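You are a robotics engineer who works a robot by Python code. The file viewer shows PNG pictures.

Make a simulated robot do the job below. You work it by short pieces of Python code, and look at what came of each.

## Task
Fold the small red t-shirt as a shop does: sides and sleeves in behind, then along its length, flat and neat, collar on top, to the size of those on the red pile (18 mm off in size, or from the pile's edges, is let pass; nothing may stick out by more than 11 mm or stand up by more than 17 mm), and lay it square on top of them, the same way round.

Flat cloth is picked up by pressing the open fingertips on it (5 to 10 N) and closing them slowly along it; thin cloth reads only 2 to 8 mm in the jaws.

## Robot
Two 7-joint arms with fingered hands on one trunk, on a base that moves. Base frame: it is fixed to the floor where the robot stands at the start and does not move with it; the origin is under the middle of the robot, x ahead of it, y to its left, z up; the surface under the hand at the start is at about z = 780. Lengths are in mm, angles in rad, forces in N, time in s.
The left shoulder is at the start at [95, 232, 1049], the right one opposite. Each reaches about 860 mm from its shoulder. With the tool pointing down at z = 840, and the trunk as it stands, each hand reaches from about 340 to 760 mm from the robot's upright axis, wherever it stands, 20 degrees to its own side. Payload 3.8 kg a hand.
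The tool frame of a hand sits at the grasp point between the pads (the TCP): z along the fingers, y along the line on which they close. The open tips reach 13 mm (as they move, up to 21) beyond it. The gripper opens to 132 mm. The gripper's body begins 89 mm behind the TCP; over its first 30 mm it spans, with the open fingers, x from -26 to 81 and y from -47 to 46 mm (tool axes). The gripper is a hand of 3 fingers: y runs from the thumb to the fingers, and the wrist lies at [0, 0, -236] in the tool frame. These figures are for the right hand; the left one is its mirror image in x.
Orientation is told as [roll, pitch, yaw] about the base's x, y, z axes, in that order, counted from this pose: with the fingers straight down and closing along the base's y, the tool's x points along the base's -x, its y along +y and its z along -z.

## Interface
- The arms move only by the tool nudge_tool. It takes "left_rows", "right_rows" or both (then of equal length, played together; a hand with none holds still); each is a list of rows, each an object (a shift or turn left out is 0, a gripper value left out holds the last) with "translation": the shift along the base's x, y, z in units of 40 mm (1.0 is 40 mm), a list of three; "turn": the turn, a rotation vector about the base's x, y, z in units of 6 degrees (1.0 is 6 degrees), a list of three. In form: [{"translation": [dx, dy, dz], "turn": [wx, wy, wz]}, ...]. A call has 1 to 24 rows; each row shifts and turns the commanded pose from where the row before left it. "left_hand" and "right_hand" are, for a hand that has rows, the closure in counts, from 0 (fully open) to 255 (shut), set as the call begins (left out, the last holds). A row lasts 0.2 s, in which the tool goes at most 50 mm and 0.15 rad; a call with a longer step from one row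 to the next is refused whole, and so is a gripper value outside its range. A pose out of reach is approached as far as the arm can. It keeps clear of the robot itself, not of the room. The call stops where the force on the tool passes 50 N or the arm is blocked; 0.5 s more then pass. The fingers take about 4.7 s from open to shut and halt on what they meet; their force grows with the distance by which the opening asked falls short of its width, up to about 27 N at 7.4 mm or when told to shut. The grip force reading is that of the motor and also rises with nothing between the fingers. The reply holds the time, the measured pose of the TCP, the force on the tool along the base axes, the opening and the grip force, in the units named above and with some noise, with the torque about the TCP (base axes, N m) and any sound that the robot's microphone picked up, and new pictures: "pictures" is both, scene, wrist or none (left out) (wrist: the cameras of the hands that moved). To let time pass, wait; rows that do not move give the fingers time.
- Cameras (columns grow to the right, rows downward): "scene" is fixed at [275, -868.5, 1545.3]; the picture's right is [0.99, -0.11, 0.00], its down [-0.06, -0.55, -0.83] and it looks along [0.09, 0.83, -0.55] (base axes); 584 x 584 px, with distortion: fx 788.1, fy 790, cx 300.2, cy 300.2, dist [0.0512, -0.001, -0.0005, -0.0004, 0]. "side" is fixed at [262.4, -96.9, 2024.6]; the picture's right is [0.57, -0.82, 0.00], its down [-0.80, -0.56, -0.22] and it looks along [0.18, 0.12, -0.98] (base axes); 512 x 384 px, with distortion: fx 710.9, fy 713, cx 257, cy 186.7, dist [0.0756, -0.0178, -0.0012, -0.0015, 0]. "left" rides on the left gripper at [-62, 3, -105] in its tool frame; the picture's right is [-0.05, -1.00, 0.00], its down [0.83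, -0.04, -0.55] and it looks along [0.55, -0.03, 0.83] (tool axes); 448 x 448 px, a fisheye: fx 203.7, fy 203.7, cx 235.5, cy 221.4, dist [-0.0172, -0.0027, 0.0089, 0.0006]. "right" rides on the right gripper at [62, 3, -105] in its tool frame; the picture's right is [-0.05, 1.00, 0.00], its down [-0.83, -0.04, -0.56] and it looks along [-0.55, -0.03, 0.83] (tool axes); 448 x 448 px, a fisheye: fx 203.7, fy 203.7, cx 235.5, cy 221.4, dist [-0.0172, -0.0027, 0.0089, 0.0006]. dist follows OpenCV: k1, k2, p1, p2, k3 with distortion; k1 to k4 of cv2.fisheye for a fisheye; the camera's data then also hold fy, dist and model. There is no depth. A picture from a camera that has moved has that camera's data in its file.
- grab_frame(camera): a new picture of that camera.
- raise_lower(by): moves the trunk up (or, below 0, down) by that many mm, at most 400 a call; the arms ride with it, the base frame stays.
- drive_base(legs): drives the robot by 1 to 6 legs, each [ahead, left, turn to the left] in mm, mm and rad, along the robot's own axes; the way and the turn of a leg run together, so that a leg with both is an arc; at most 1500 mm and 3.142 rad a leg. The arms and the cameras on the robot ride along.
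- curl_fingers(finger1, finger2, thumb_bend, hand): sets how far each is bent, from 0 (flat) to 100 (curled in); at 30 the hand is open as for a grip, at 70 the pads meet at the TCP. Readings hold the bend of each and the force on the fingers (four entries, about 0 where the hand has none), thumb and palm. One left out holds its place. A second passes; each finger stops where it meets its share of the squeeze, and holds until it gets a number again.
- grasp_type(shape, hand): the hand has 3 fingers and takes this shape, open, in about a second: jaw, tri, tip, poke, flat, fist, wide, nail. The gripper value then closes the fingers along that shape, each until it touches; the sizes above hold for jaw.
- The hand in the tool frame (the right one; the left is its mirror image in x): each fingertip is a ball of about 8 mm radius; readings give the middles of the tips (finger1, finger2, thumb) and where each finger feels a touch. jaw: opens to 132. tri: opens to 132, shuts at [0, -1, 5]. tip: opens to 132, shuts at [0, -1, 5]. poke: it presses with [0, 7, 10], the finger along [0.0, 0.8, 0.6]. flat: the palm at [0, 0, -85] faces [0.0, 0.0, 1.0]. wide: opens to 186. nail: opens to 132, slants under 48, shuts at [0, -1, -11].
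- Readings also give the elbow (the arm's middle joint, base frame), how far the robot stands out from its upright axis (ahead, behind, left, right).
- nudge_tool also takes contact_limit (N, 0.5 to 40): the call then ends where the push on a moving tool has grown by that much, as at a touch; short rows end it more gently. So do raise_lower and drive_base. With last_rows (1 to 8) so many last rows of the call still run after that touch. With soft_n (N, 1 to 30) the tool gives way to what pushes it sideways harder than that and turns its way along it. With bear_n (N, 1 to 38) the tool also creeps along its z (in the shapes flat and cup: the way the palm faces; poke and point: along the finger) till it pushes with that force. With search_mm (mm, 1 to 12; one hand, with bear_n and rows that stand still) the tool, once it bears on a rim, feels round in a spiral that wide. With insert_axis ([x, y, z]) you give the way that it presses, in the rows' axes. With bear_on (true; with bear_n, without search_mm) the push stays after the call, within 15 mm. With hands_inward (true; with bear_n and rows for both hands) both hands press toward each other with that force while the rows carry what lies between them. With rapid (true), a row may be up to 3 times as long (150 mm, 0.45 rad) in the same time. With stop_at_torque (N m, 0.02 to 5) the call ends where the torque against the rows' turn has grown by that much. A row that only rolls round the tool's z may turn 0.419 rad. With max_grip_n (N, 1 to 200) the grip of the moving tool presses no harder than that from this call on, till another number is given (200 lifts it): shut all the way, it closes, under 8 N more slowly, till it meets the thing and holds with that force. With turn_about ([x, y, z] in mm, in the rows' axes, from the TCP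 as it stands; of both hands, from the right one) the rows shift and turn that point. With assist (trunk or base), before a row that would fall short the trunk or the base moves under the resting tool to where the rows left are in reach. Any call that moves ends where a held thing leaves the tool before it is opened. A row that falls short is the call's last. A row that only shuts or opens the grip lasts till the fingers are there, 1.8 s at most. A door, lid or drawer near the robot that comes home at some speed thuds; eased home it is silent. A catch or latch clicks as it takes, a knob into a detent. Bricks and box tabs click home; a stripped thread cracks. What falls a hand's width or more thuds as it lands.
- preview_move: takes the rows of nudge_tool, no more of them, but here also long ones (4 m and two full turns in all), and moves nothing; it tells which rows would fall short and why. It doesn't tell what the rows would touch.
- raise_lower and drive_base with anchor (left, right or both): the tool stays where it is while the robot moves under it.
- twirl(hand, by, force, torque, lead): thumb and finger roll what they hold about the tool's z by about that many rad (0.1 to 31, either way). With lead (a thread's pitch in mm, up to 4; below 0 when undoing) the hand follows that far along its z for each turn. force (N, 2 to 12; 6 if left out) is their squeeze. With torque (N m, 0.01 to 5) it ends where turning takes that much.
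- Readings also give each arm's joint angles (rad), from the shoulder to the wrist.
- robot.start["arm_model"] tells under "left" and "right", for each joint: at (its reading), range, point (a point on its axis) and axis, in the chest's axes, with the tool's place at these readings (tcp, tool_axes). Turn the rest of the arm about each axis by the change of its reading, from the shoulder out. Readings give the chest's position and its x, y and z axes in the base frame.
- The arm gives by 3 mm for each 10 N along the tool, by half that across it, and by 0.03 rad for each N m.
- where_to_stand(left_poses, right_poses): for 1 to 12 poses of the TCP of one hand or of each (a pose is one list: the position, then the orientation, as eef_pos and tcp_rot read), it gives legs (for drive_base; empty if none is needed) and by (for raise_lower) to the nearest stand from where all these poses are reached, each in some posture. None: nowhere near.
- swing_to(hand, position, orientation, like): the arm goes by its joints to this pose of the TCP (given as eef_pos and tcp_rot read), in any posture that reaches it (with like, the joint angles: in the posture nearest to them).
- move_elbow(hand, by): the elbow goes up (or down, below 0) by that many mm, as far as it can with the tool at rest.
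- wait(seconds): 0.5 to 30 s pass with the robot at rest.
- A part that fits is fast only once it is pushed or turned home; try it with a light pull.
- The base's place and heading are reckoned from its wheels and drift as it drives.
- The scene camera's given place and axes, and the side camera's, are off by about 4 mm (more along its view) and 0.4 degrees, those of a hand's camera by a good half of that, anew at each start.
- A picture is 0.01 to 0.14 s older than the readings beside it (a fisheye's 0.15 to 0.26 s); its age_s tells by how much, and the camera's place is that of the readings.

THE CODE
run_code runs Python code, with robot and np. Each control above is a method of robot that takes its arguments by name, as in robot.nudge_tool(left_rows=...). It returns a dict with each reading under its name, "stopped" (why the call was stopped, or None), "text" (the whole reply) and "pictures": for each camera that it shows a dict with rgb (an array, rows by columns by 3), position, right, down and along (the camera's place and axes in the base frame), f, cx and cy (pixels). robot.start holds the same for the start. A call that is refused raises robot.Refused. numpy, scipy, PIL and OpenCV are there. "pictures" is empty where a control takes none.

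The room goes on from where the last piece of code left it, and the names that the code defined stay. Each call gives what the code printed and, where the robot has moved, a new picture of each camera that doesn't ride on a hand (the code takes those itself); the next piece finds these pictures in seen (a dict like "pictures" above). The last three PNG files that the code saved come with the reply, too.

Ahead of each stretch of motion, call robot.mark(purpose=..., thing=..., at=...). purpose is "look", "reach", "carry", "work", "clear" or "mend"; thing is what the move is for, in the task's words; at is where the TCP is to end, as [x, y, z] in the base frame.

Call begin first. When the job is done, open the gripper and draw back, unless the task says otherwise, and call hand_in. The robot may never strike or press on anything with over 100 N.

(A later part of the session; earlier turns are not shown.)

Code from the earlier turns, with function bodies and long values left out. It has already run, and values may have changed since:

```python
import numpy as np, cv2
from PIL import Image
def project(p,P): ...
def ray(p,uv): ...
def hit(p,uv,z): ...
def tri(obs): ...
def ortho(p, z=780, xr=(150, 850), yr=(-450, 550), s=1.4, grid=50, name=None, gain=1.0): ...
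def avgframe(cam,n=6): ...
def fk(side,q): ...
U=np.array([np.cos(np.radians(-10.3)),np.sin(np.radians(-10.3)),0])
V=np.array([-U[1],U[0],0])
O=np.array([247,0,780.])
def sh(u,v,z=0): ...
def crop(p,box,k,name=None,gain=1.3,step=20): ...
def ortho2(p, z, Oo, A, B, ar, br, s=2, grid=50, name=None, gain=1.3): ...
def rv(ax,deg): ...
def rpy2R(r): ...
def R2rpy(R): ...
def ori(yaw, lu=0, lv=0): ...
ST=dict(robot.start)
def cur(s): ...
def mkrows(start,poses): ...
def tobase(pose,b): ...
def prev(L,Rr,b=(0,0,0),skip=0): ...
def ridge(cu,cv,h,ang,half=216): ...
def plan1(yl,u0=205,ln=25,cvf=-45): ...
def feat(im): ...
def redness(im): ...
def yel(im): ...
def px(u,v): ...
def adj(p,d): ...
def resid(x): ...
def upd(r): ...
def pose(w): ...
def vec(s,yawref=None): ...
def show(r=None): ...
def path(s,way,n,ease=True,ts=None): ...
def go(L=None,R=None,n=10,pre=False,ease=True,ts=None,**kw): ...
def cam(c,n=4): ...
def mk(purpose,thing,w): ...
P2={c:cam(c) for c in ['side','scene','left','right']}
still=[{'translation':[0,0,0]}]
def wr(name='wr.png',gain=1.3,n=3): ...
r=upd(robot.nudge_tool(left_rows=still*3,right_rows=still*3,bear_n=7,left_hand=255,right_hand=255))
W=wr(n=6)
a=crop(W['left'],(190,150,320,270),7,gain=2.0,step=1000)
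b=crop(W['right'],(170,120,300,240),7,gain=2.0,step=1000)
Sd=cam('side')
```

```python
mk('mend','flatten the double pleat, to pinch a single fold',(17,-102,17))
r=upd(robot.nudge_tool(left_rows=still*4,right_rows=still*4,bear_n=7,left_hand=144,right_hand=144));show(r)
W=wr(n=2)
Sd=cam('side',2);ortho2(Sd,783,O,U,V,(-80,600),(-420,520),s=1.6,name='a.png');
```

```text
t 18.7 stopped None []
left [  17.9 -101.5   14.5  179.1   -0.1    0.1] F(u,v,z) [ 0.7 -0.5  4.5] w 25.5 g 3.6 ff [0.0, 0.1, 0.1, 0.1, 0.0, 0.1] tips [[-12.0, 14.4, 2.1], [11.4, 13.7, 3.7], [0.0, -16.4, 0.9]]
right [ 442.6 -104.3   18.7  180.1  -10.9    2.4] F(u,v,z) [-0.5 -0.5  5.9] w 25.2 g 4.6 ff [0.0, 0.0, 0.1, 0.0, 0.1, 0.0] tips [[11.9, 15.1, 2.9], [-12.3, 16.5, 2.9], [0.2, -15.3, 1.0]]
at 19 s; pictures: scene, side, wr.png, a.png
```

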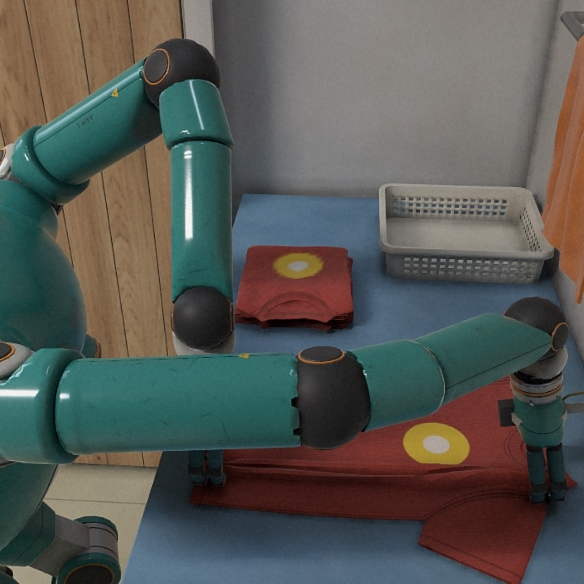

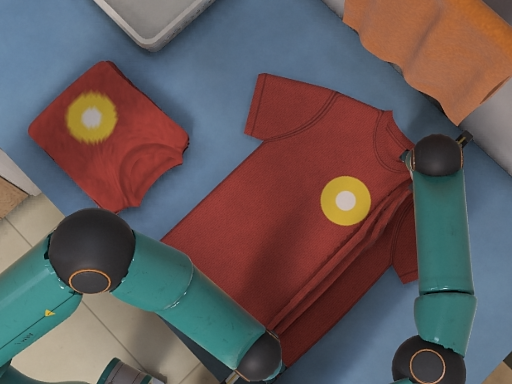

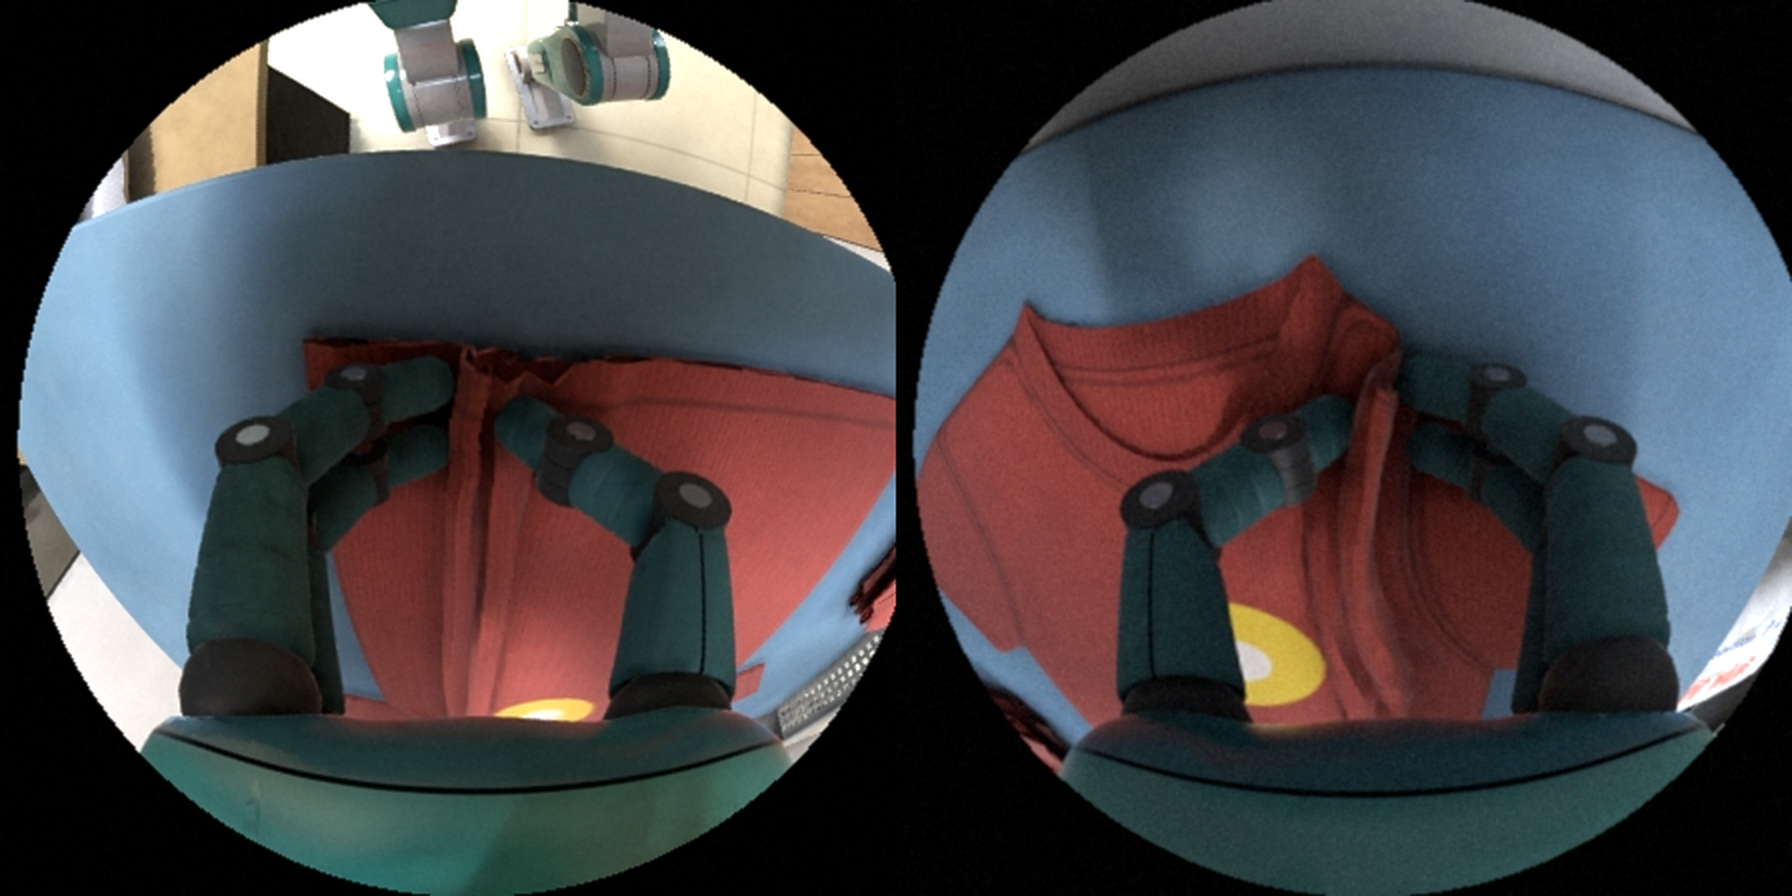

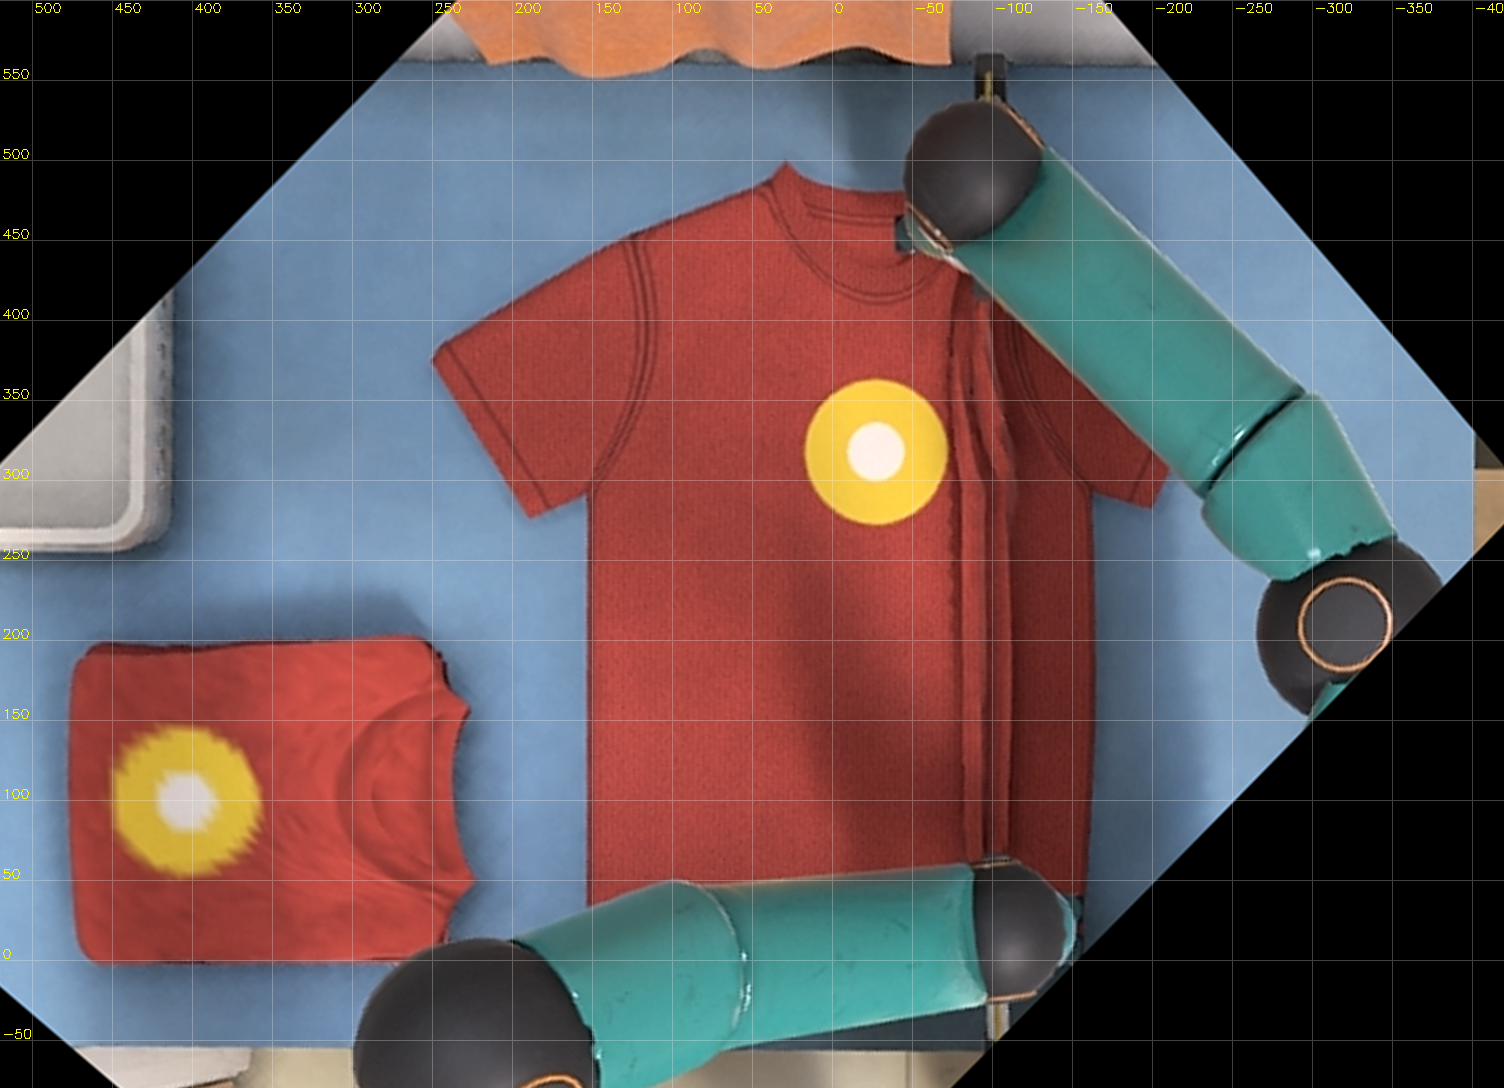

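```python
r=upd(robot.nudge_tool(left_rows=still*7,right_rows=still*7,bear_n=5,left_hand=143,right_hand=143));show(r)
W=wr(n=2)
Sd=cam('side',2);ortho2(Sd,783,O,U,V,(-80,600),(-420,520),s=1.6,name='a.png');
```

```text
t 20.3 stopped None []
left [  17.8 -101.5   16.   179.1   -0.1    0. ] F(u,v,z) [0.6 0.4 5.7] w 21.3 g 0.9 ff [0.1, 0.0, 0.0, 0.1, 0.0, 0.1] tips [[-12.3, 14.9, 4.2], [11.8, 15.3, 3.6], [-0.1, -18.9, 2.9]]
right [ 442.2 -103.8   20.2  180.1  -10.9    2.2] F(u,v,z) [0.  0.  5.4] w 20.6 g 0.4 ff [0.1, 0.0, 0.1, 0.0, 0.0, 0.0] tips [[12.4, 16.3, 4.8], [-12.4, 18.0, 4.0], [-0.8, -16.6, 2.7]]
at 20 s; pictures: scene, side, wr.png, a.png
```

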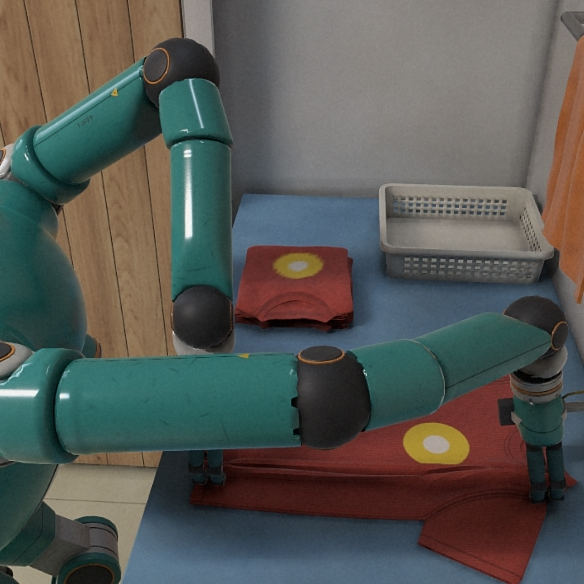

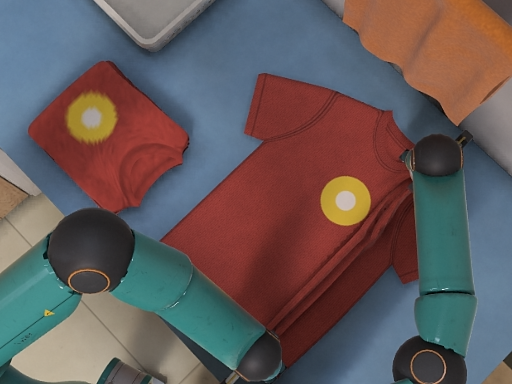

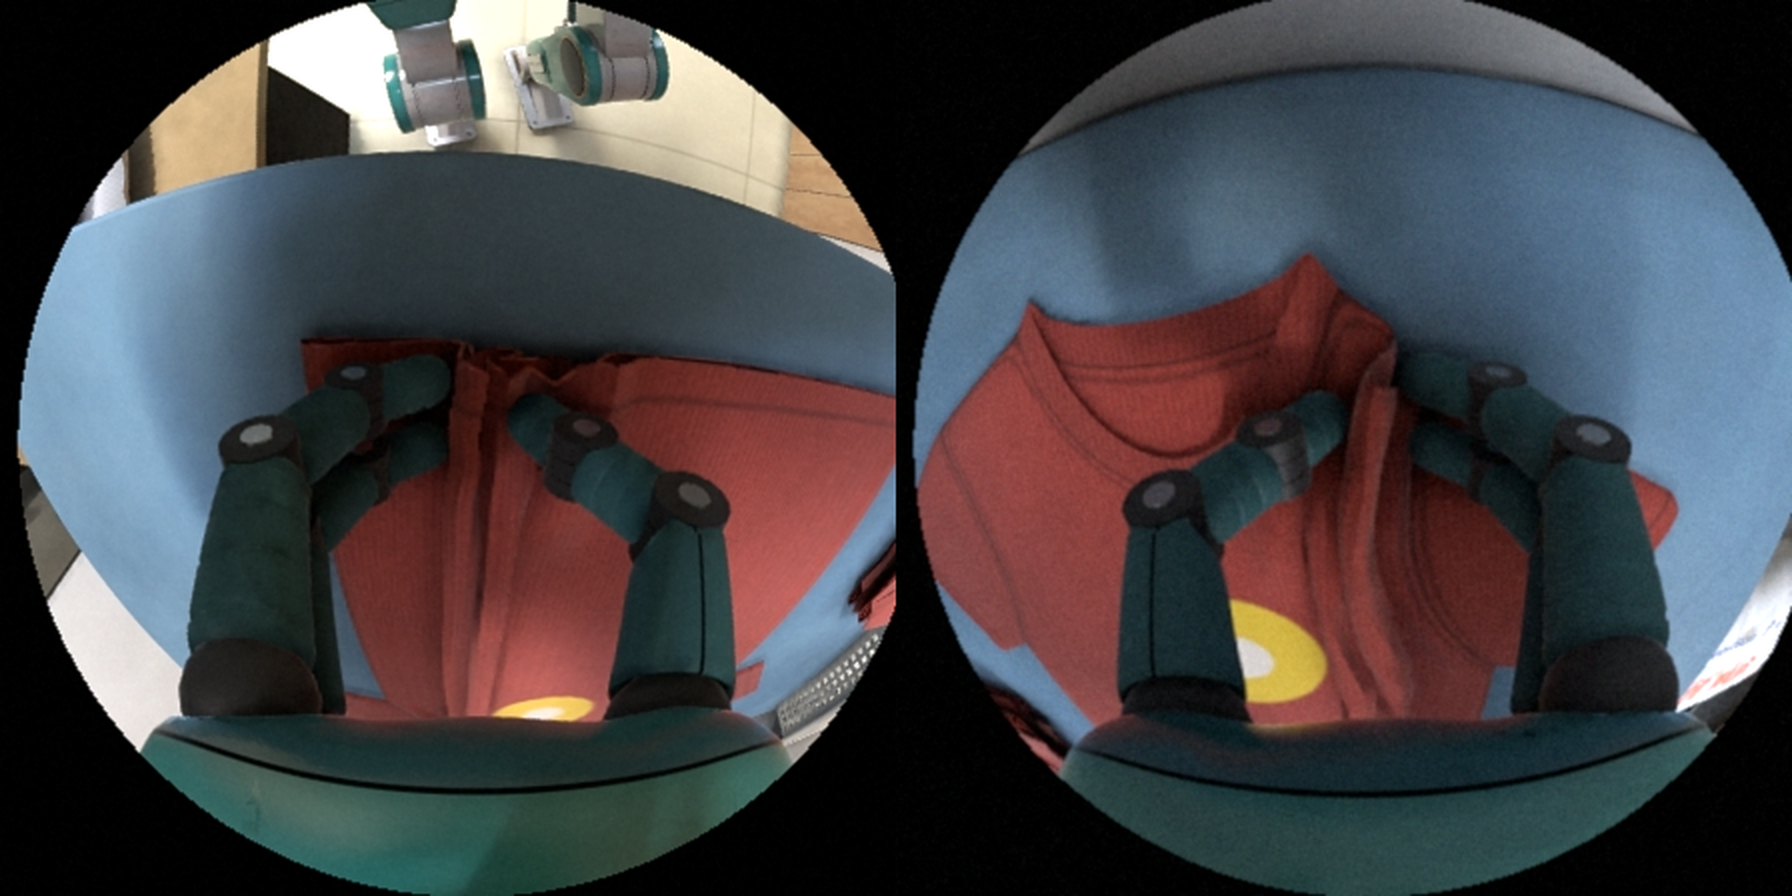

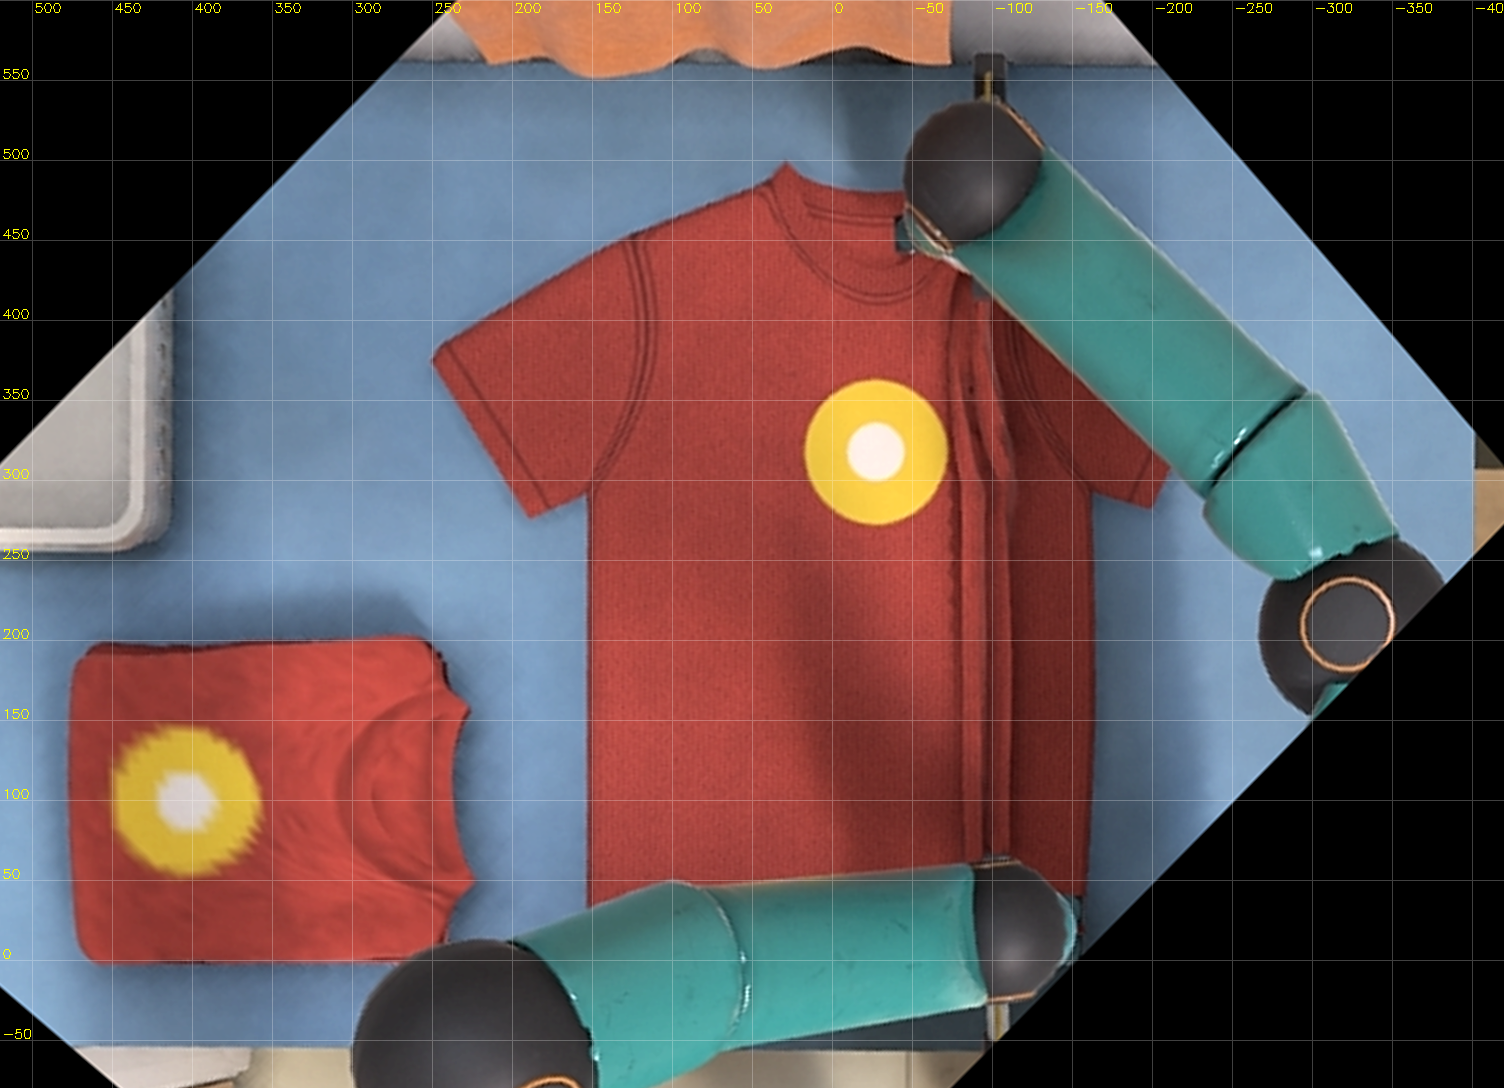

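```python
print(r['text'])
W=wr(n=6)
a=crop(W['left'],(190,140,340,290),6,gain=2.0,step=1000);b=crop(W['right'],(160,120,310,270),6,gain=2.0,step=1000)
Image.fromarray(np.hstack([a,b])).save('z.png')
```

```text
time_s: 20.3
left_eef_pos: [246.4, -103.1, 796.0]
left_tcp_rot: [0.0, 0.001, 2.946]
left_contact_force: [0.7, 0.3, 5.7]
left_mean force: [0.49, 0.19, 5.93]
left_torque: [0.02, 0.04, 0.0]
left_width: 21.3
left_grasp_force: 0.9
left_shape: jaw
left_bend: [66.0, 66.0, 63.0]
left_finger forces: [0.1, 0.0, 0.0, 0.1, 0.0, 0.1]
left_fingertips: [[-12.3, 14.9, 4.2], [11.8, 15.3, 3.6], [-0.1, -18.9, 2.9]]
left_joint angles: [2.848, 0.262, -2.026, 1.911, -0.909, 0.726, 3.009]
left_elbow: [236.0, 108.9, 1243.1]
right_eef_pos: [663.5, -181.2, 800.2]
right_tcp_rot: [0.04, 0.19, 2.967]
right_contact_force: [0.0, 0.0, 5.4]
right_mean force: [-0.09, -0.02, 6.2]
right_torque: [-0.05, 0.03, -0.02]
right_width: 20.6
right_grasp_force: 0.4
right_shape: jaw
right_bend: [65.0, 64.0, 64.0]
right_finger forces: [0.1, 0.0, 0.1, 0.0, 0.0, 0.0]
right_fingertips: [[12.4, 16.3, 4.8], [-12.4, 18.0, 4.0], [-0.8, -16.6, 2.7]]
right_joint angles: [2.091, 0.81, -1.604, 0.874, -1.48, 1.321, -0.78]
right_elbow: [359.1, -303.0, 1066.0]
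left joints allow a turn about the tool's z of: [6.283, -0.175]
right joints allow a turn about the tool's z of: [3.84, -2.094]
trunk travel left (down, up): [-336.0, 146.0]
robot x, y, heading: [-77.3, -22.2, 0.084]
stands out: [780.0, 280.0, 300.0, 390.0]
chest position: [-27.2, -17.9, 1035.0]
chest axes: [[0.8614, 0.0743, -0.5025], [-0.086, 0.9963, -0.0002], [0.5006, 0.0434, 0.8646]]
at 20 s; pictures: wr.png, z.png
```

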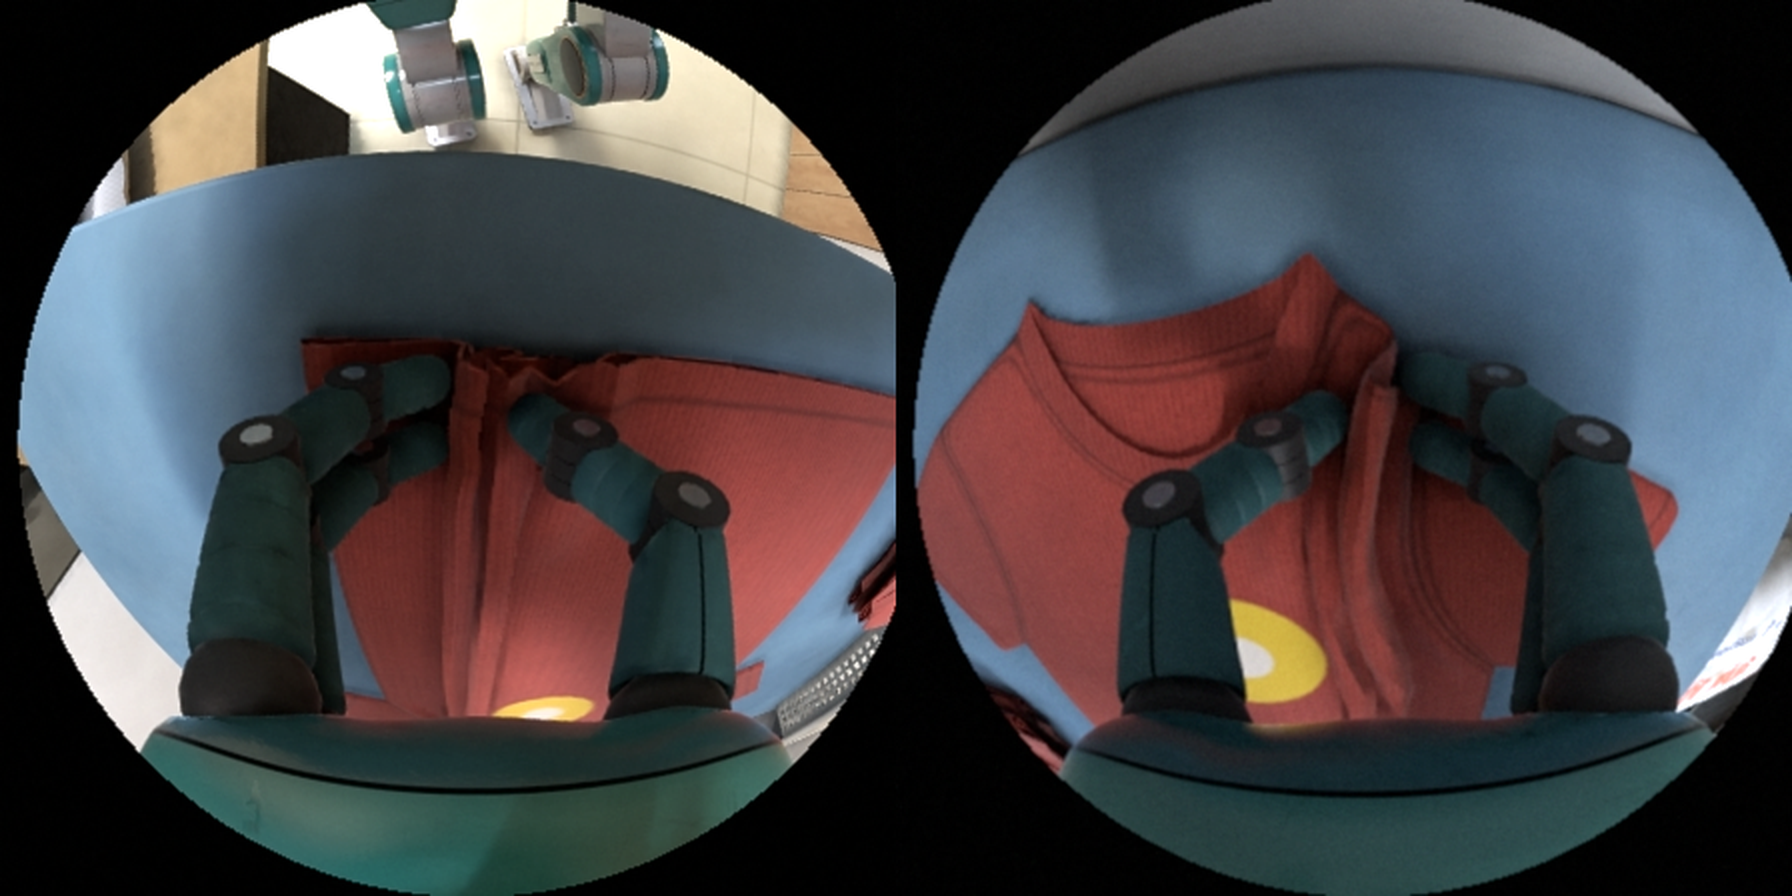

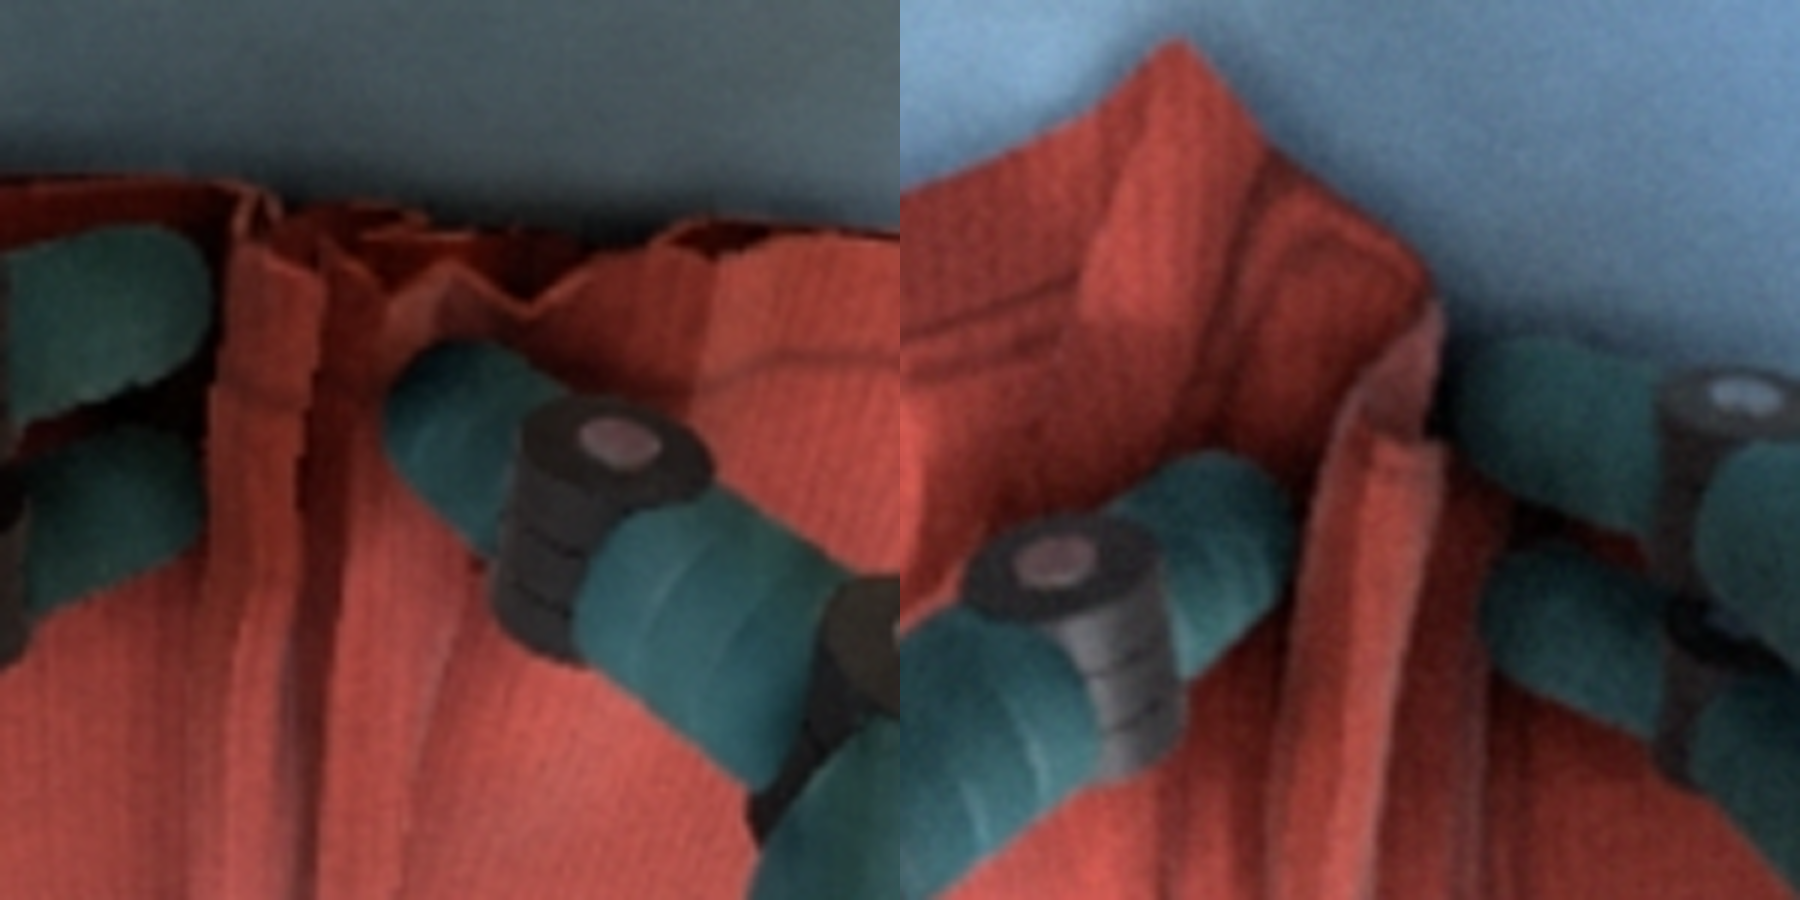

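```python
up=[{'translation':[0,0,1.3/40]}]
r=upd(robot.nudge_tool(left_rows=up+still,right_rows=up+still));show(r)
r=upd(robot.nudge_tool(left_rows=still*7,right_rows=still*7,bear_n=1.8,left_hand=135,right_hand=135));show(r)
W=wr(n=2)
Sd=cam('side',2);ortho2(Sd,783,O,U,V,(-80,600),(-420,520),s=1.6,name='a.png');
```

```text
t 20.8 stopped None []
left [  17.6 -101.3   16.6  179.1    0.    -0. ] F(u,v,z) [0.4 0.2 2.5] w 21.3 g 1.2 ff [0.0, 0.0, 0.0, 0.0, 0.0, 0.0] tips [[-11.5, 15.9, 4.4], [11.9, 15.7, 3.9], [0.0, -19.1, 4.1]]
right [ 442.2 -103.7   20.5  180.1  -10.9    2.2] F(u,v,z) [-0.1  0.1  3.1] w 20.6 g 0.2 ff [0.0, 0.0, 0.0, 0.1, 0.0, 0.1] tips [[12.4, 16.3, 4.8], [-12.4, 18.0, 4.0], [-0.8, -16.6, 2.7]]
t 23.2 stopped None []
left [  17.3 -101.8   16.5  179.1   -0.1    0.1] F(u,v,z) [ 0.3 -0.8  2.7] w 33.9 g 1.0 ff [0.0, 0.1, 0.1, 0.0, 0.0, 0.0] tips [[-12.0, 24.0, 3.8], [12.2, 24.1, 3.0], [-0.3, -23.4, 3.6]]
right [ 441.9 -104.4   20.5  180.1  -10.9    2.2] F(u,v,z) [-0.3 -0.4  3. ] w 35.7 g 1.1 ff [0.1, 0.1, 0.1, 0.0, 0.1, 0.0] tips [[11.9, 22.4, 4.9], [-11.8, 26.6, 3.6], [-0.1, -24.4, 2.8]]
at 23 s; pictures: scene, side, wr.png, a.png
```

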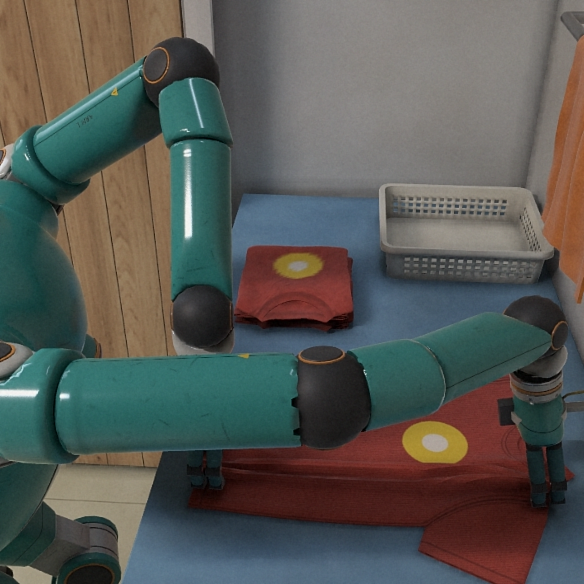

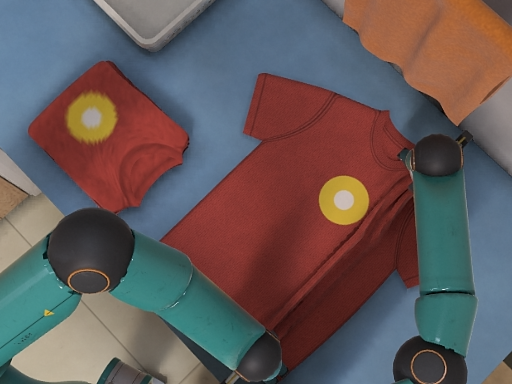

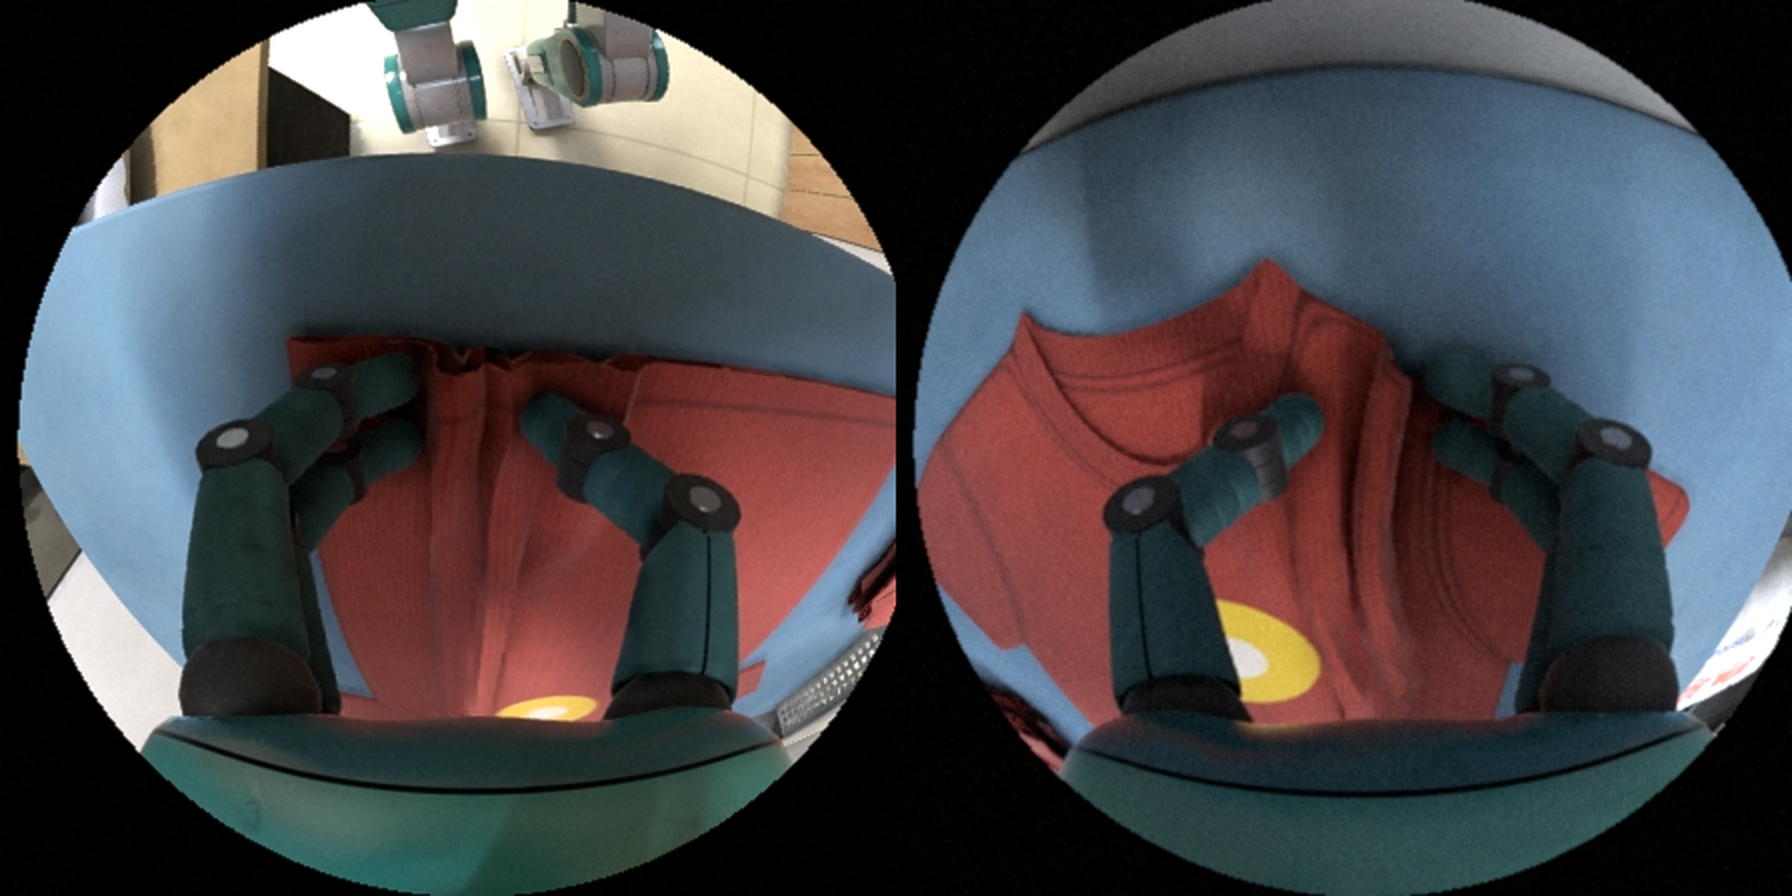

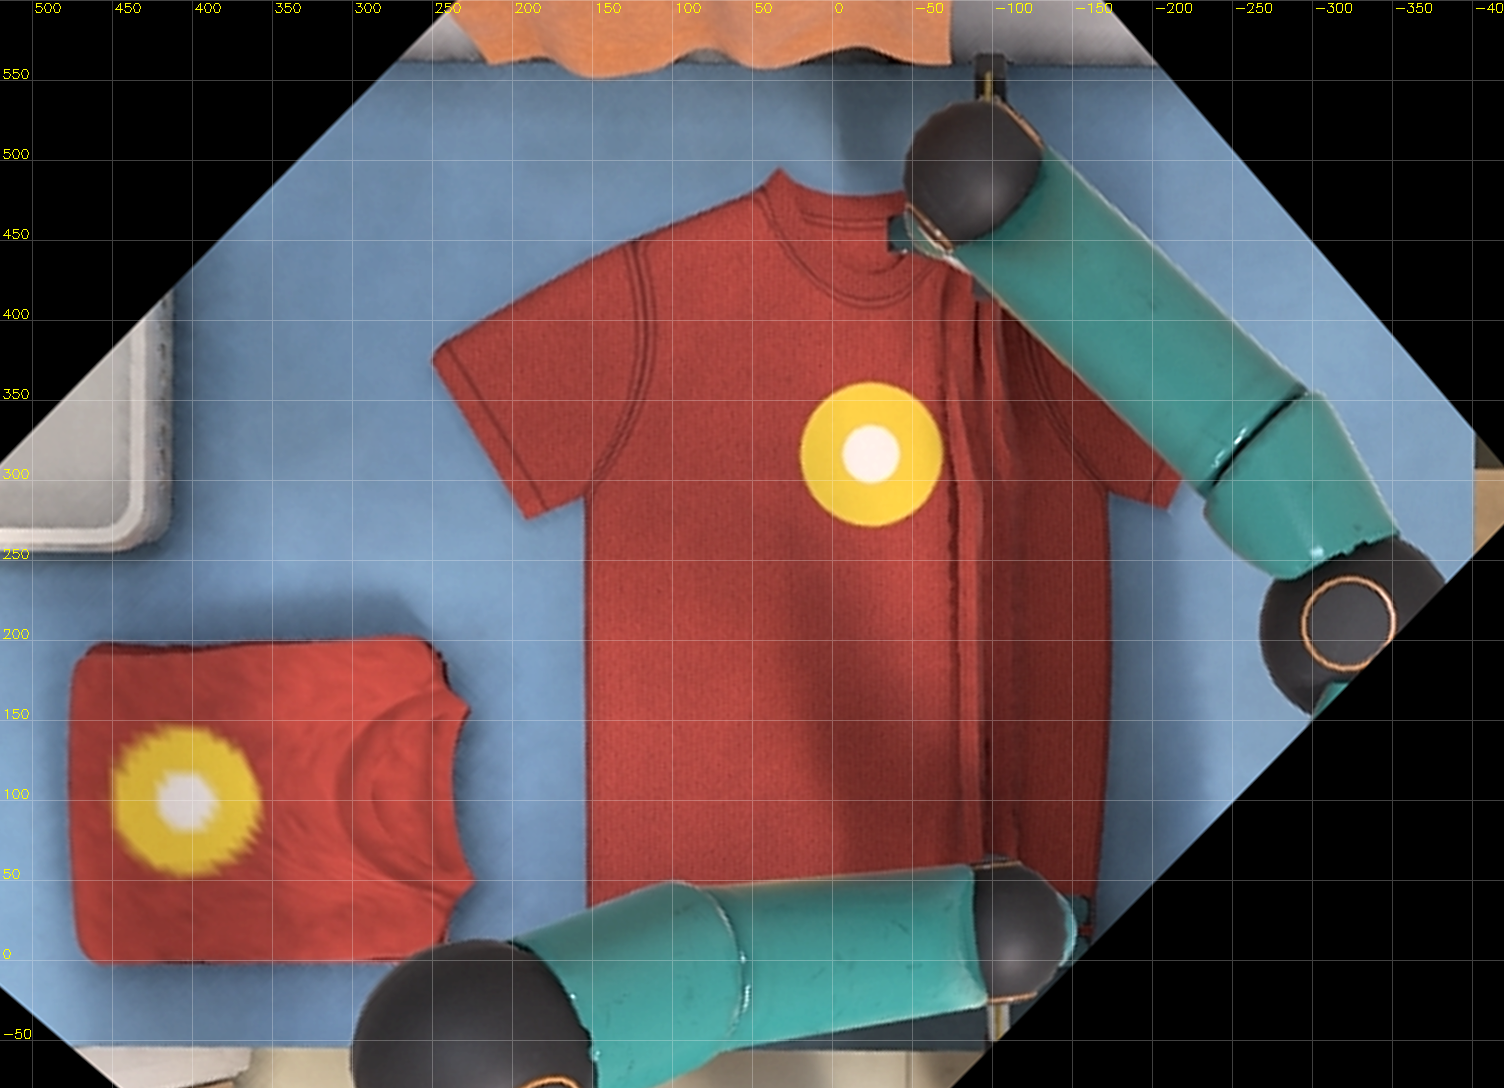

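```python
for tgt in (142,134):
    if min(ST['left_width'],ST['right_width'])>52: break
    r=upd(robot.nudge_tool(left_rows=still*4,right_rows=still*4,bear_n=1.2,left_hand=tgt,right_hand=tgt));show(r)
W=wr(n=3)
Sd=cam('side',2);ortho2(Sd,783,O,U,V,(-80,600),(-420,520),s=1.6,name='a.png');
a=ortho2(W['left'],785,O,U,V,(-40,140),(-220,20),s=3.5,grid=20,gain=1.8)
b=ortho2(W['right'],787,O,U,V,(340,520),(-220,20),s=3.5,grid=20,gain=1.8)
Image.fromarray(np.hstack([a,b])).save('o.png')
```

```text
t 25.1 stopped None []
left [  17.2 -101.6   16.8  179.1    0.    -0. ] F(u,v,z) [ 0.2 -0.4  0.7] w 38.5 g 1.7 ff [0.0, 0.0, 0.0, 0.0, 0.0, 0.0] tips [[-12.3, 25.8, 3.9], [11.7, 26.3, 3.5], [0.2, -25.0, 3.1]]
right [ 442.  -104.3   20.6  180.1  -10.8    2.2] F(u,v,z) [-0.   0.2  1.2] w 40.2 g 1.7 ff [0.0, 0.0, 0.0, 0.0, 0.0, 0.0] tips [[12.3, 24.7, 4.6], [-11.8, 26.6, 3.6], [-0.1, -27.3, 3.0]]
t 27.0 stopped None []
left [  17.6 -101.5   17.8  179.1    0.     0.1] F(u,v,z) [-0.2 -0.4  1.2] w 52.1 g 2.3 ff [0.0, 0.1, 0.0, 0.0, 0.0, 0.0] tips [[-11.7, 36.1, 5.0], [12.4, 35.7, 4.4], [-0.5, -30.9, 2.6]]
right [ 442.  -104.5   21.1  180.1  -10.8    2.2] F(u,v,z) [0.1 0.2 0.6] w 46.5 g 1.4 ff [0.1, 0.0, 0.0, 0.0, 0.1, 0.0] tips [[12.4, 29.1, 4.7], [-12.4, 31.4, 5.1], [-0.2, -32.1, 3.6]]
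at 27 s; pictures: scene, side, wr.png, a.png, o.png
```

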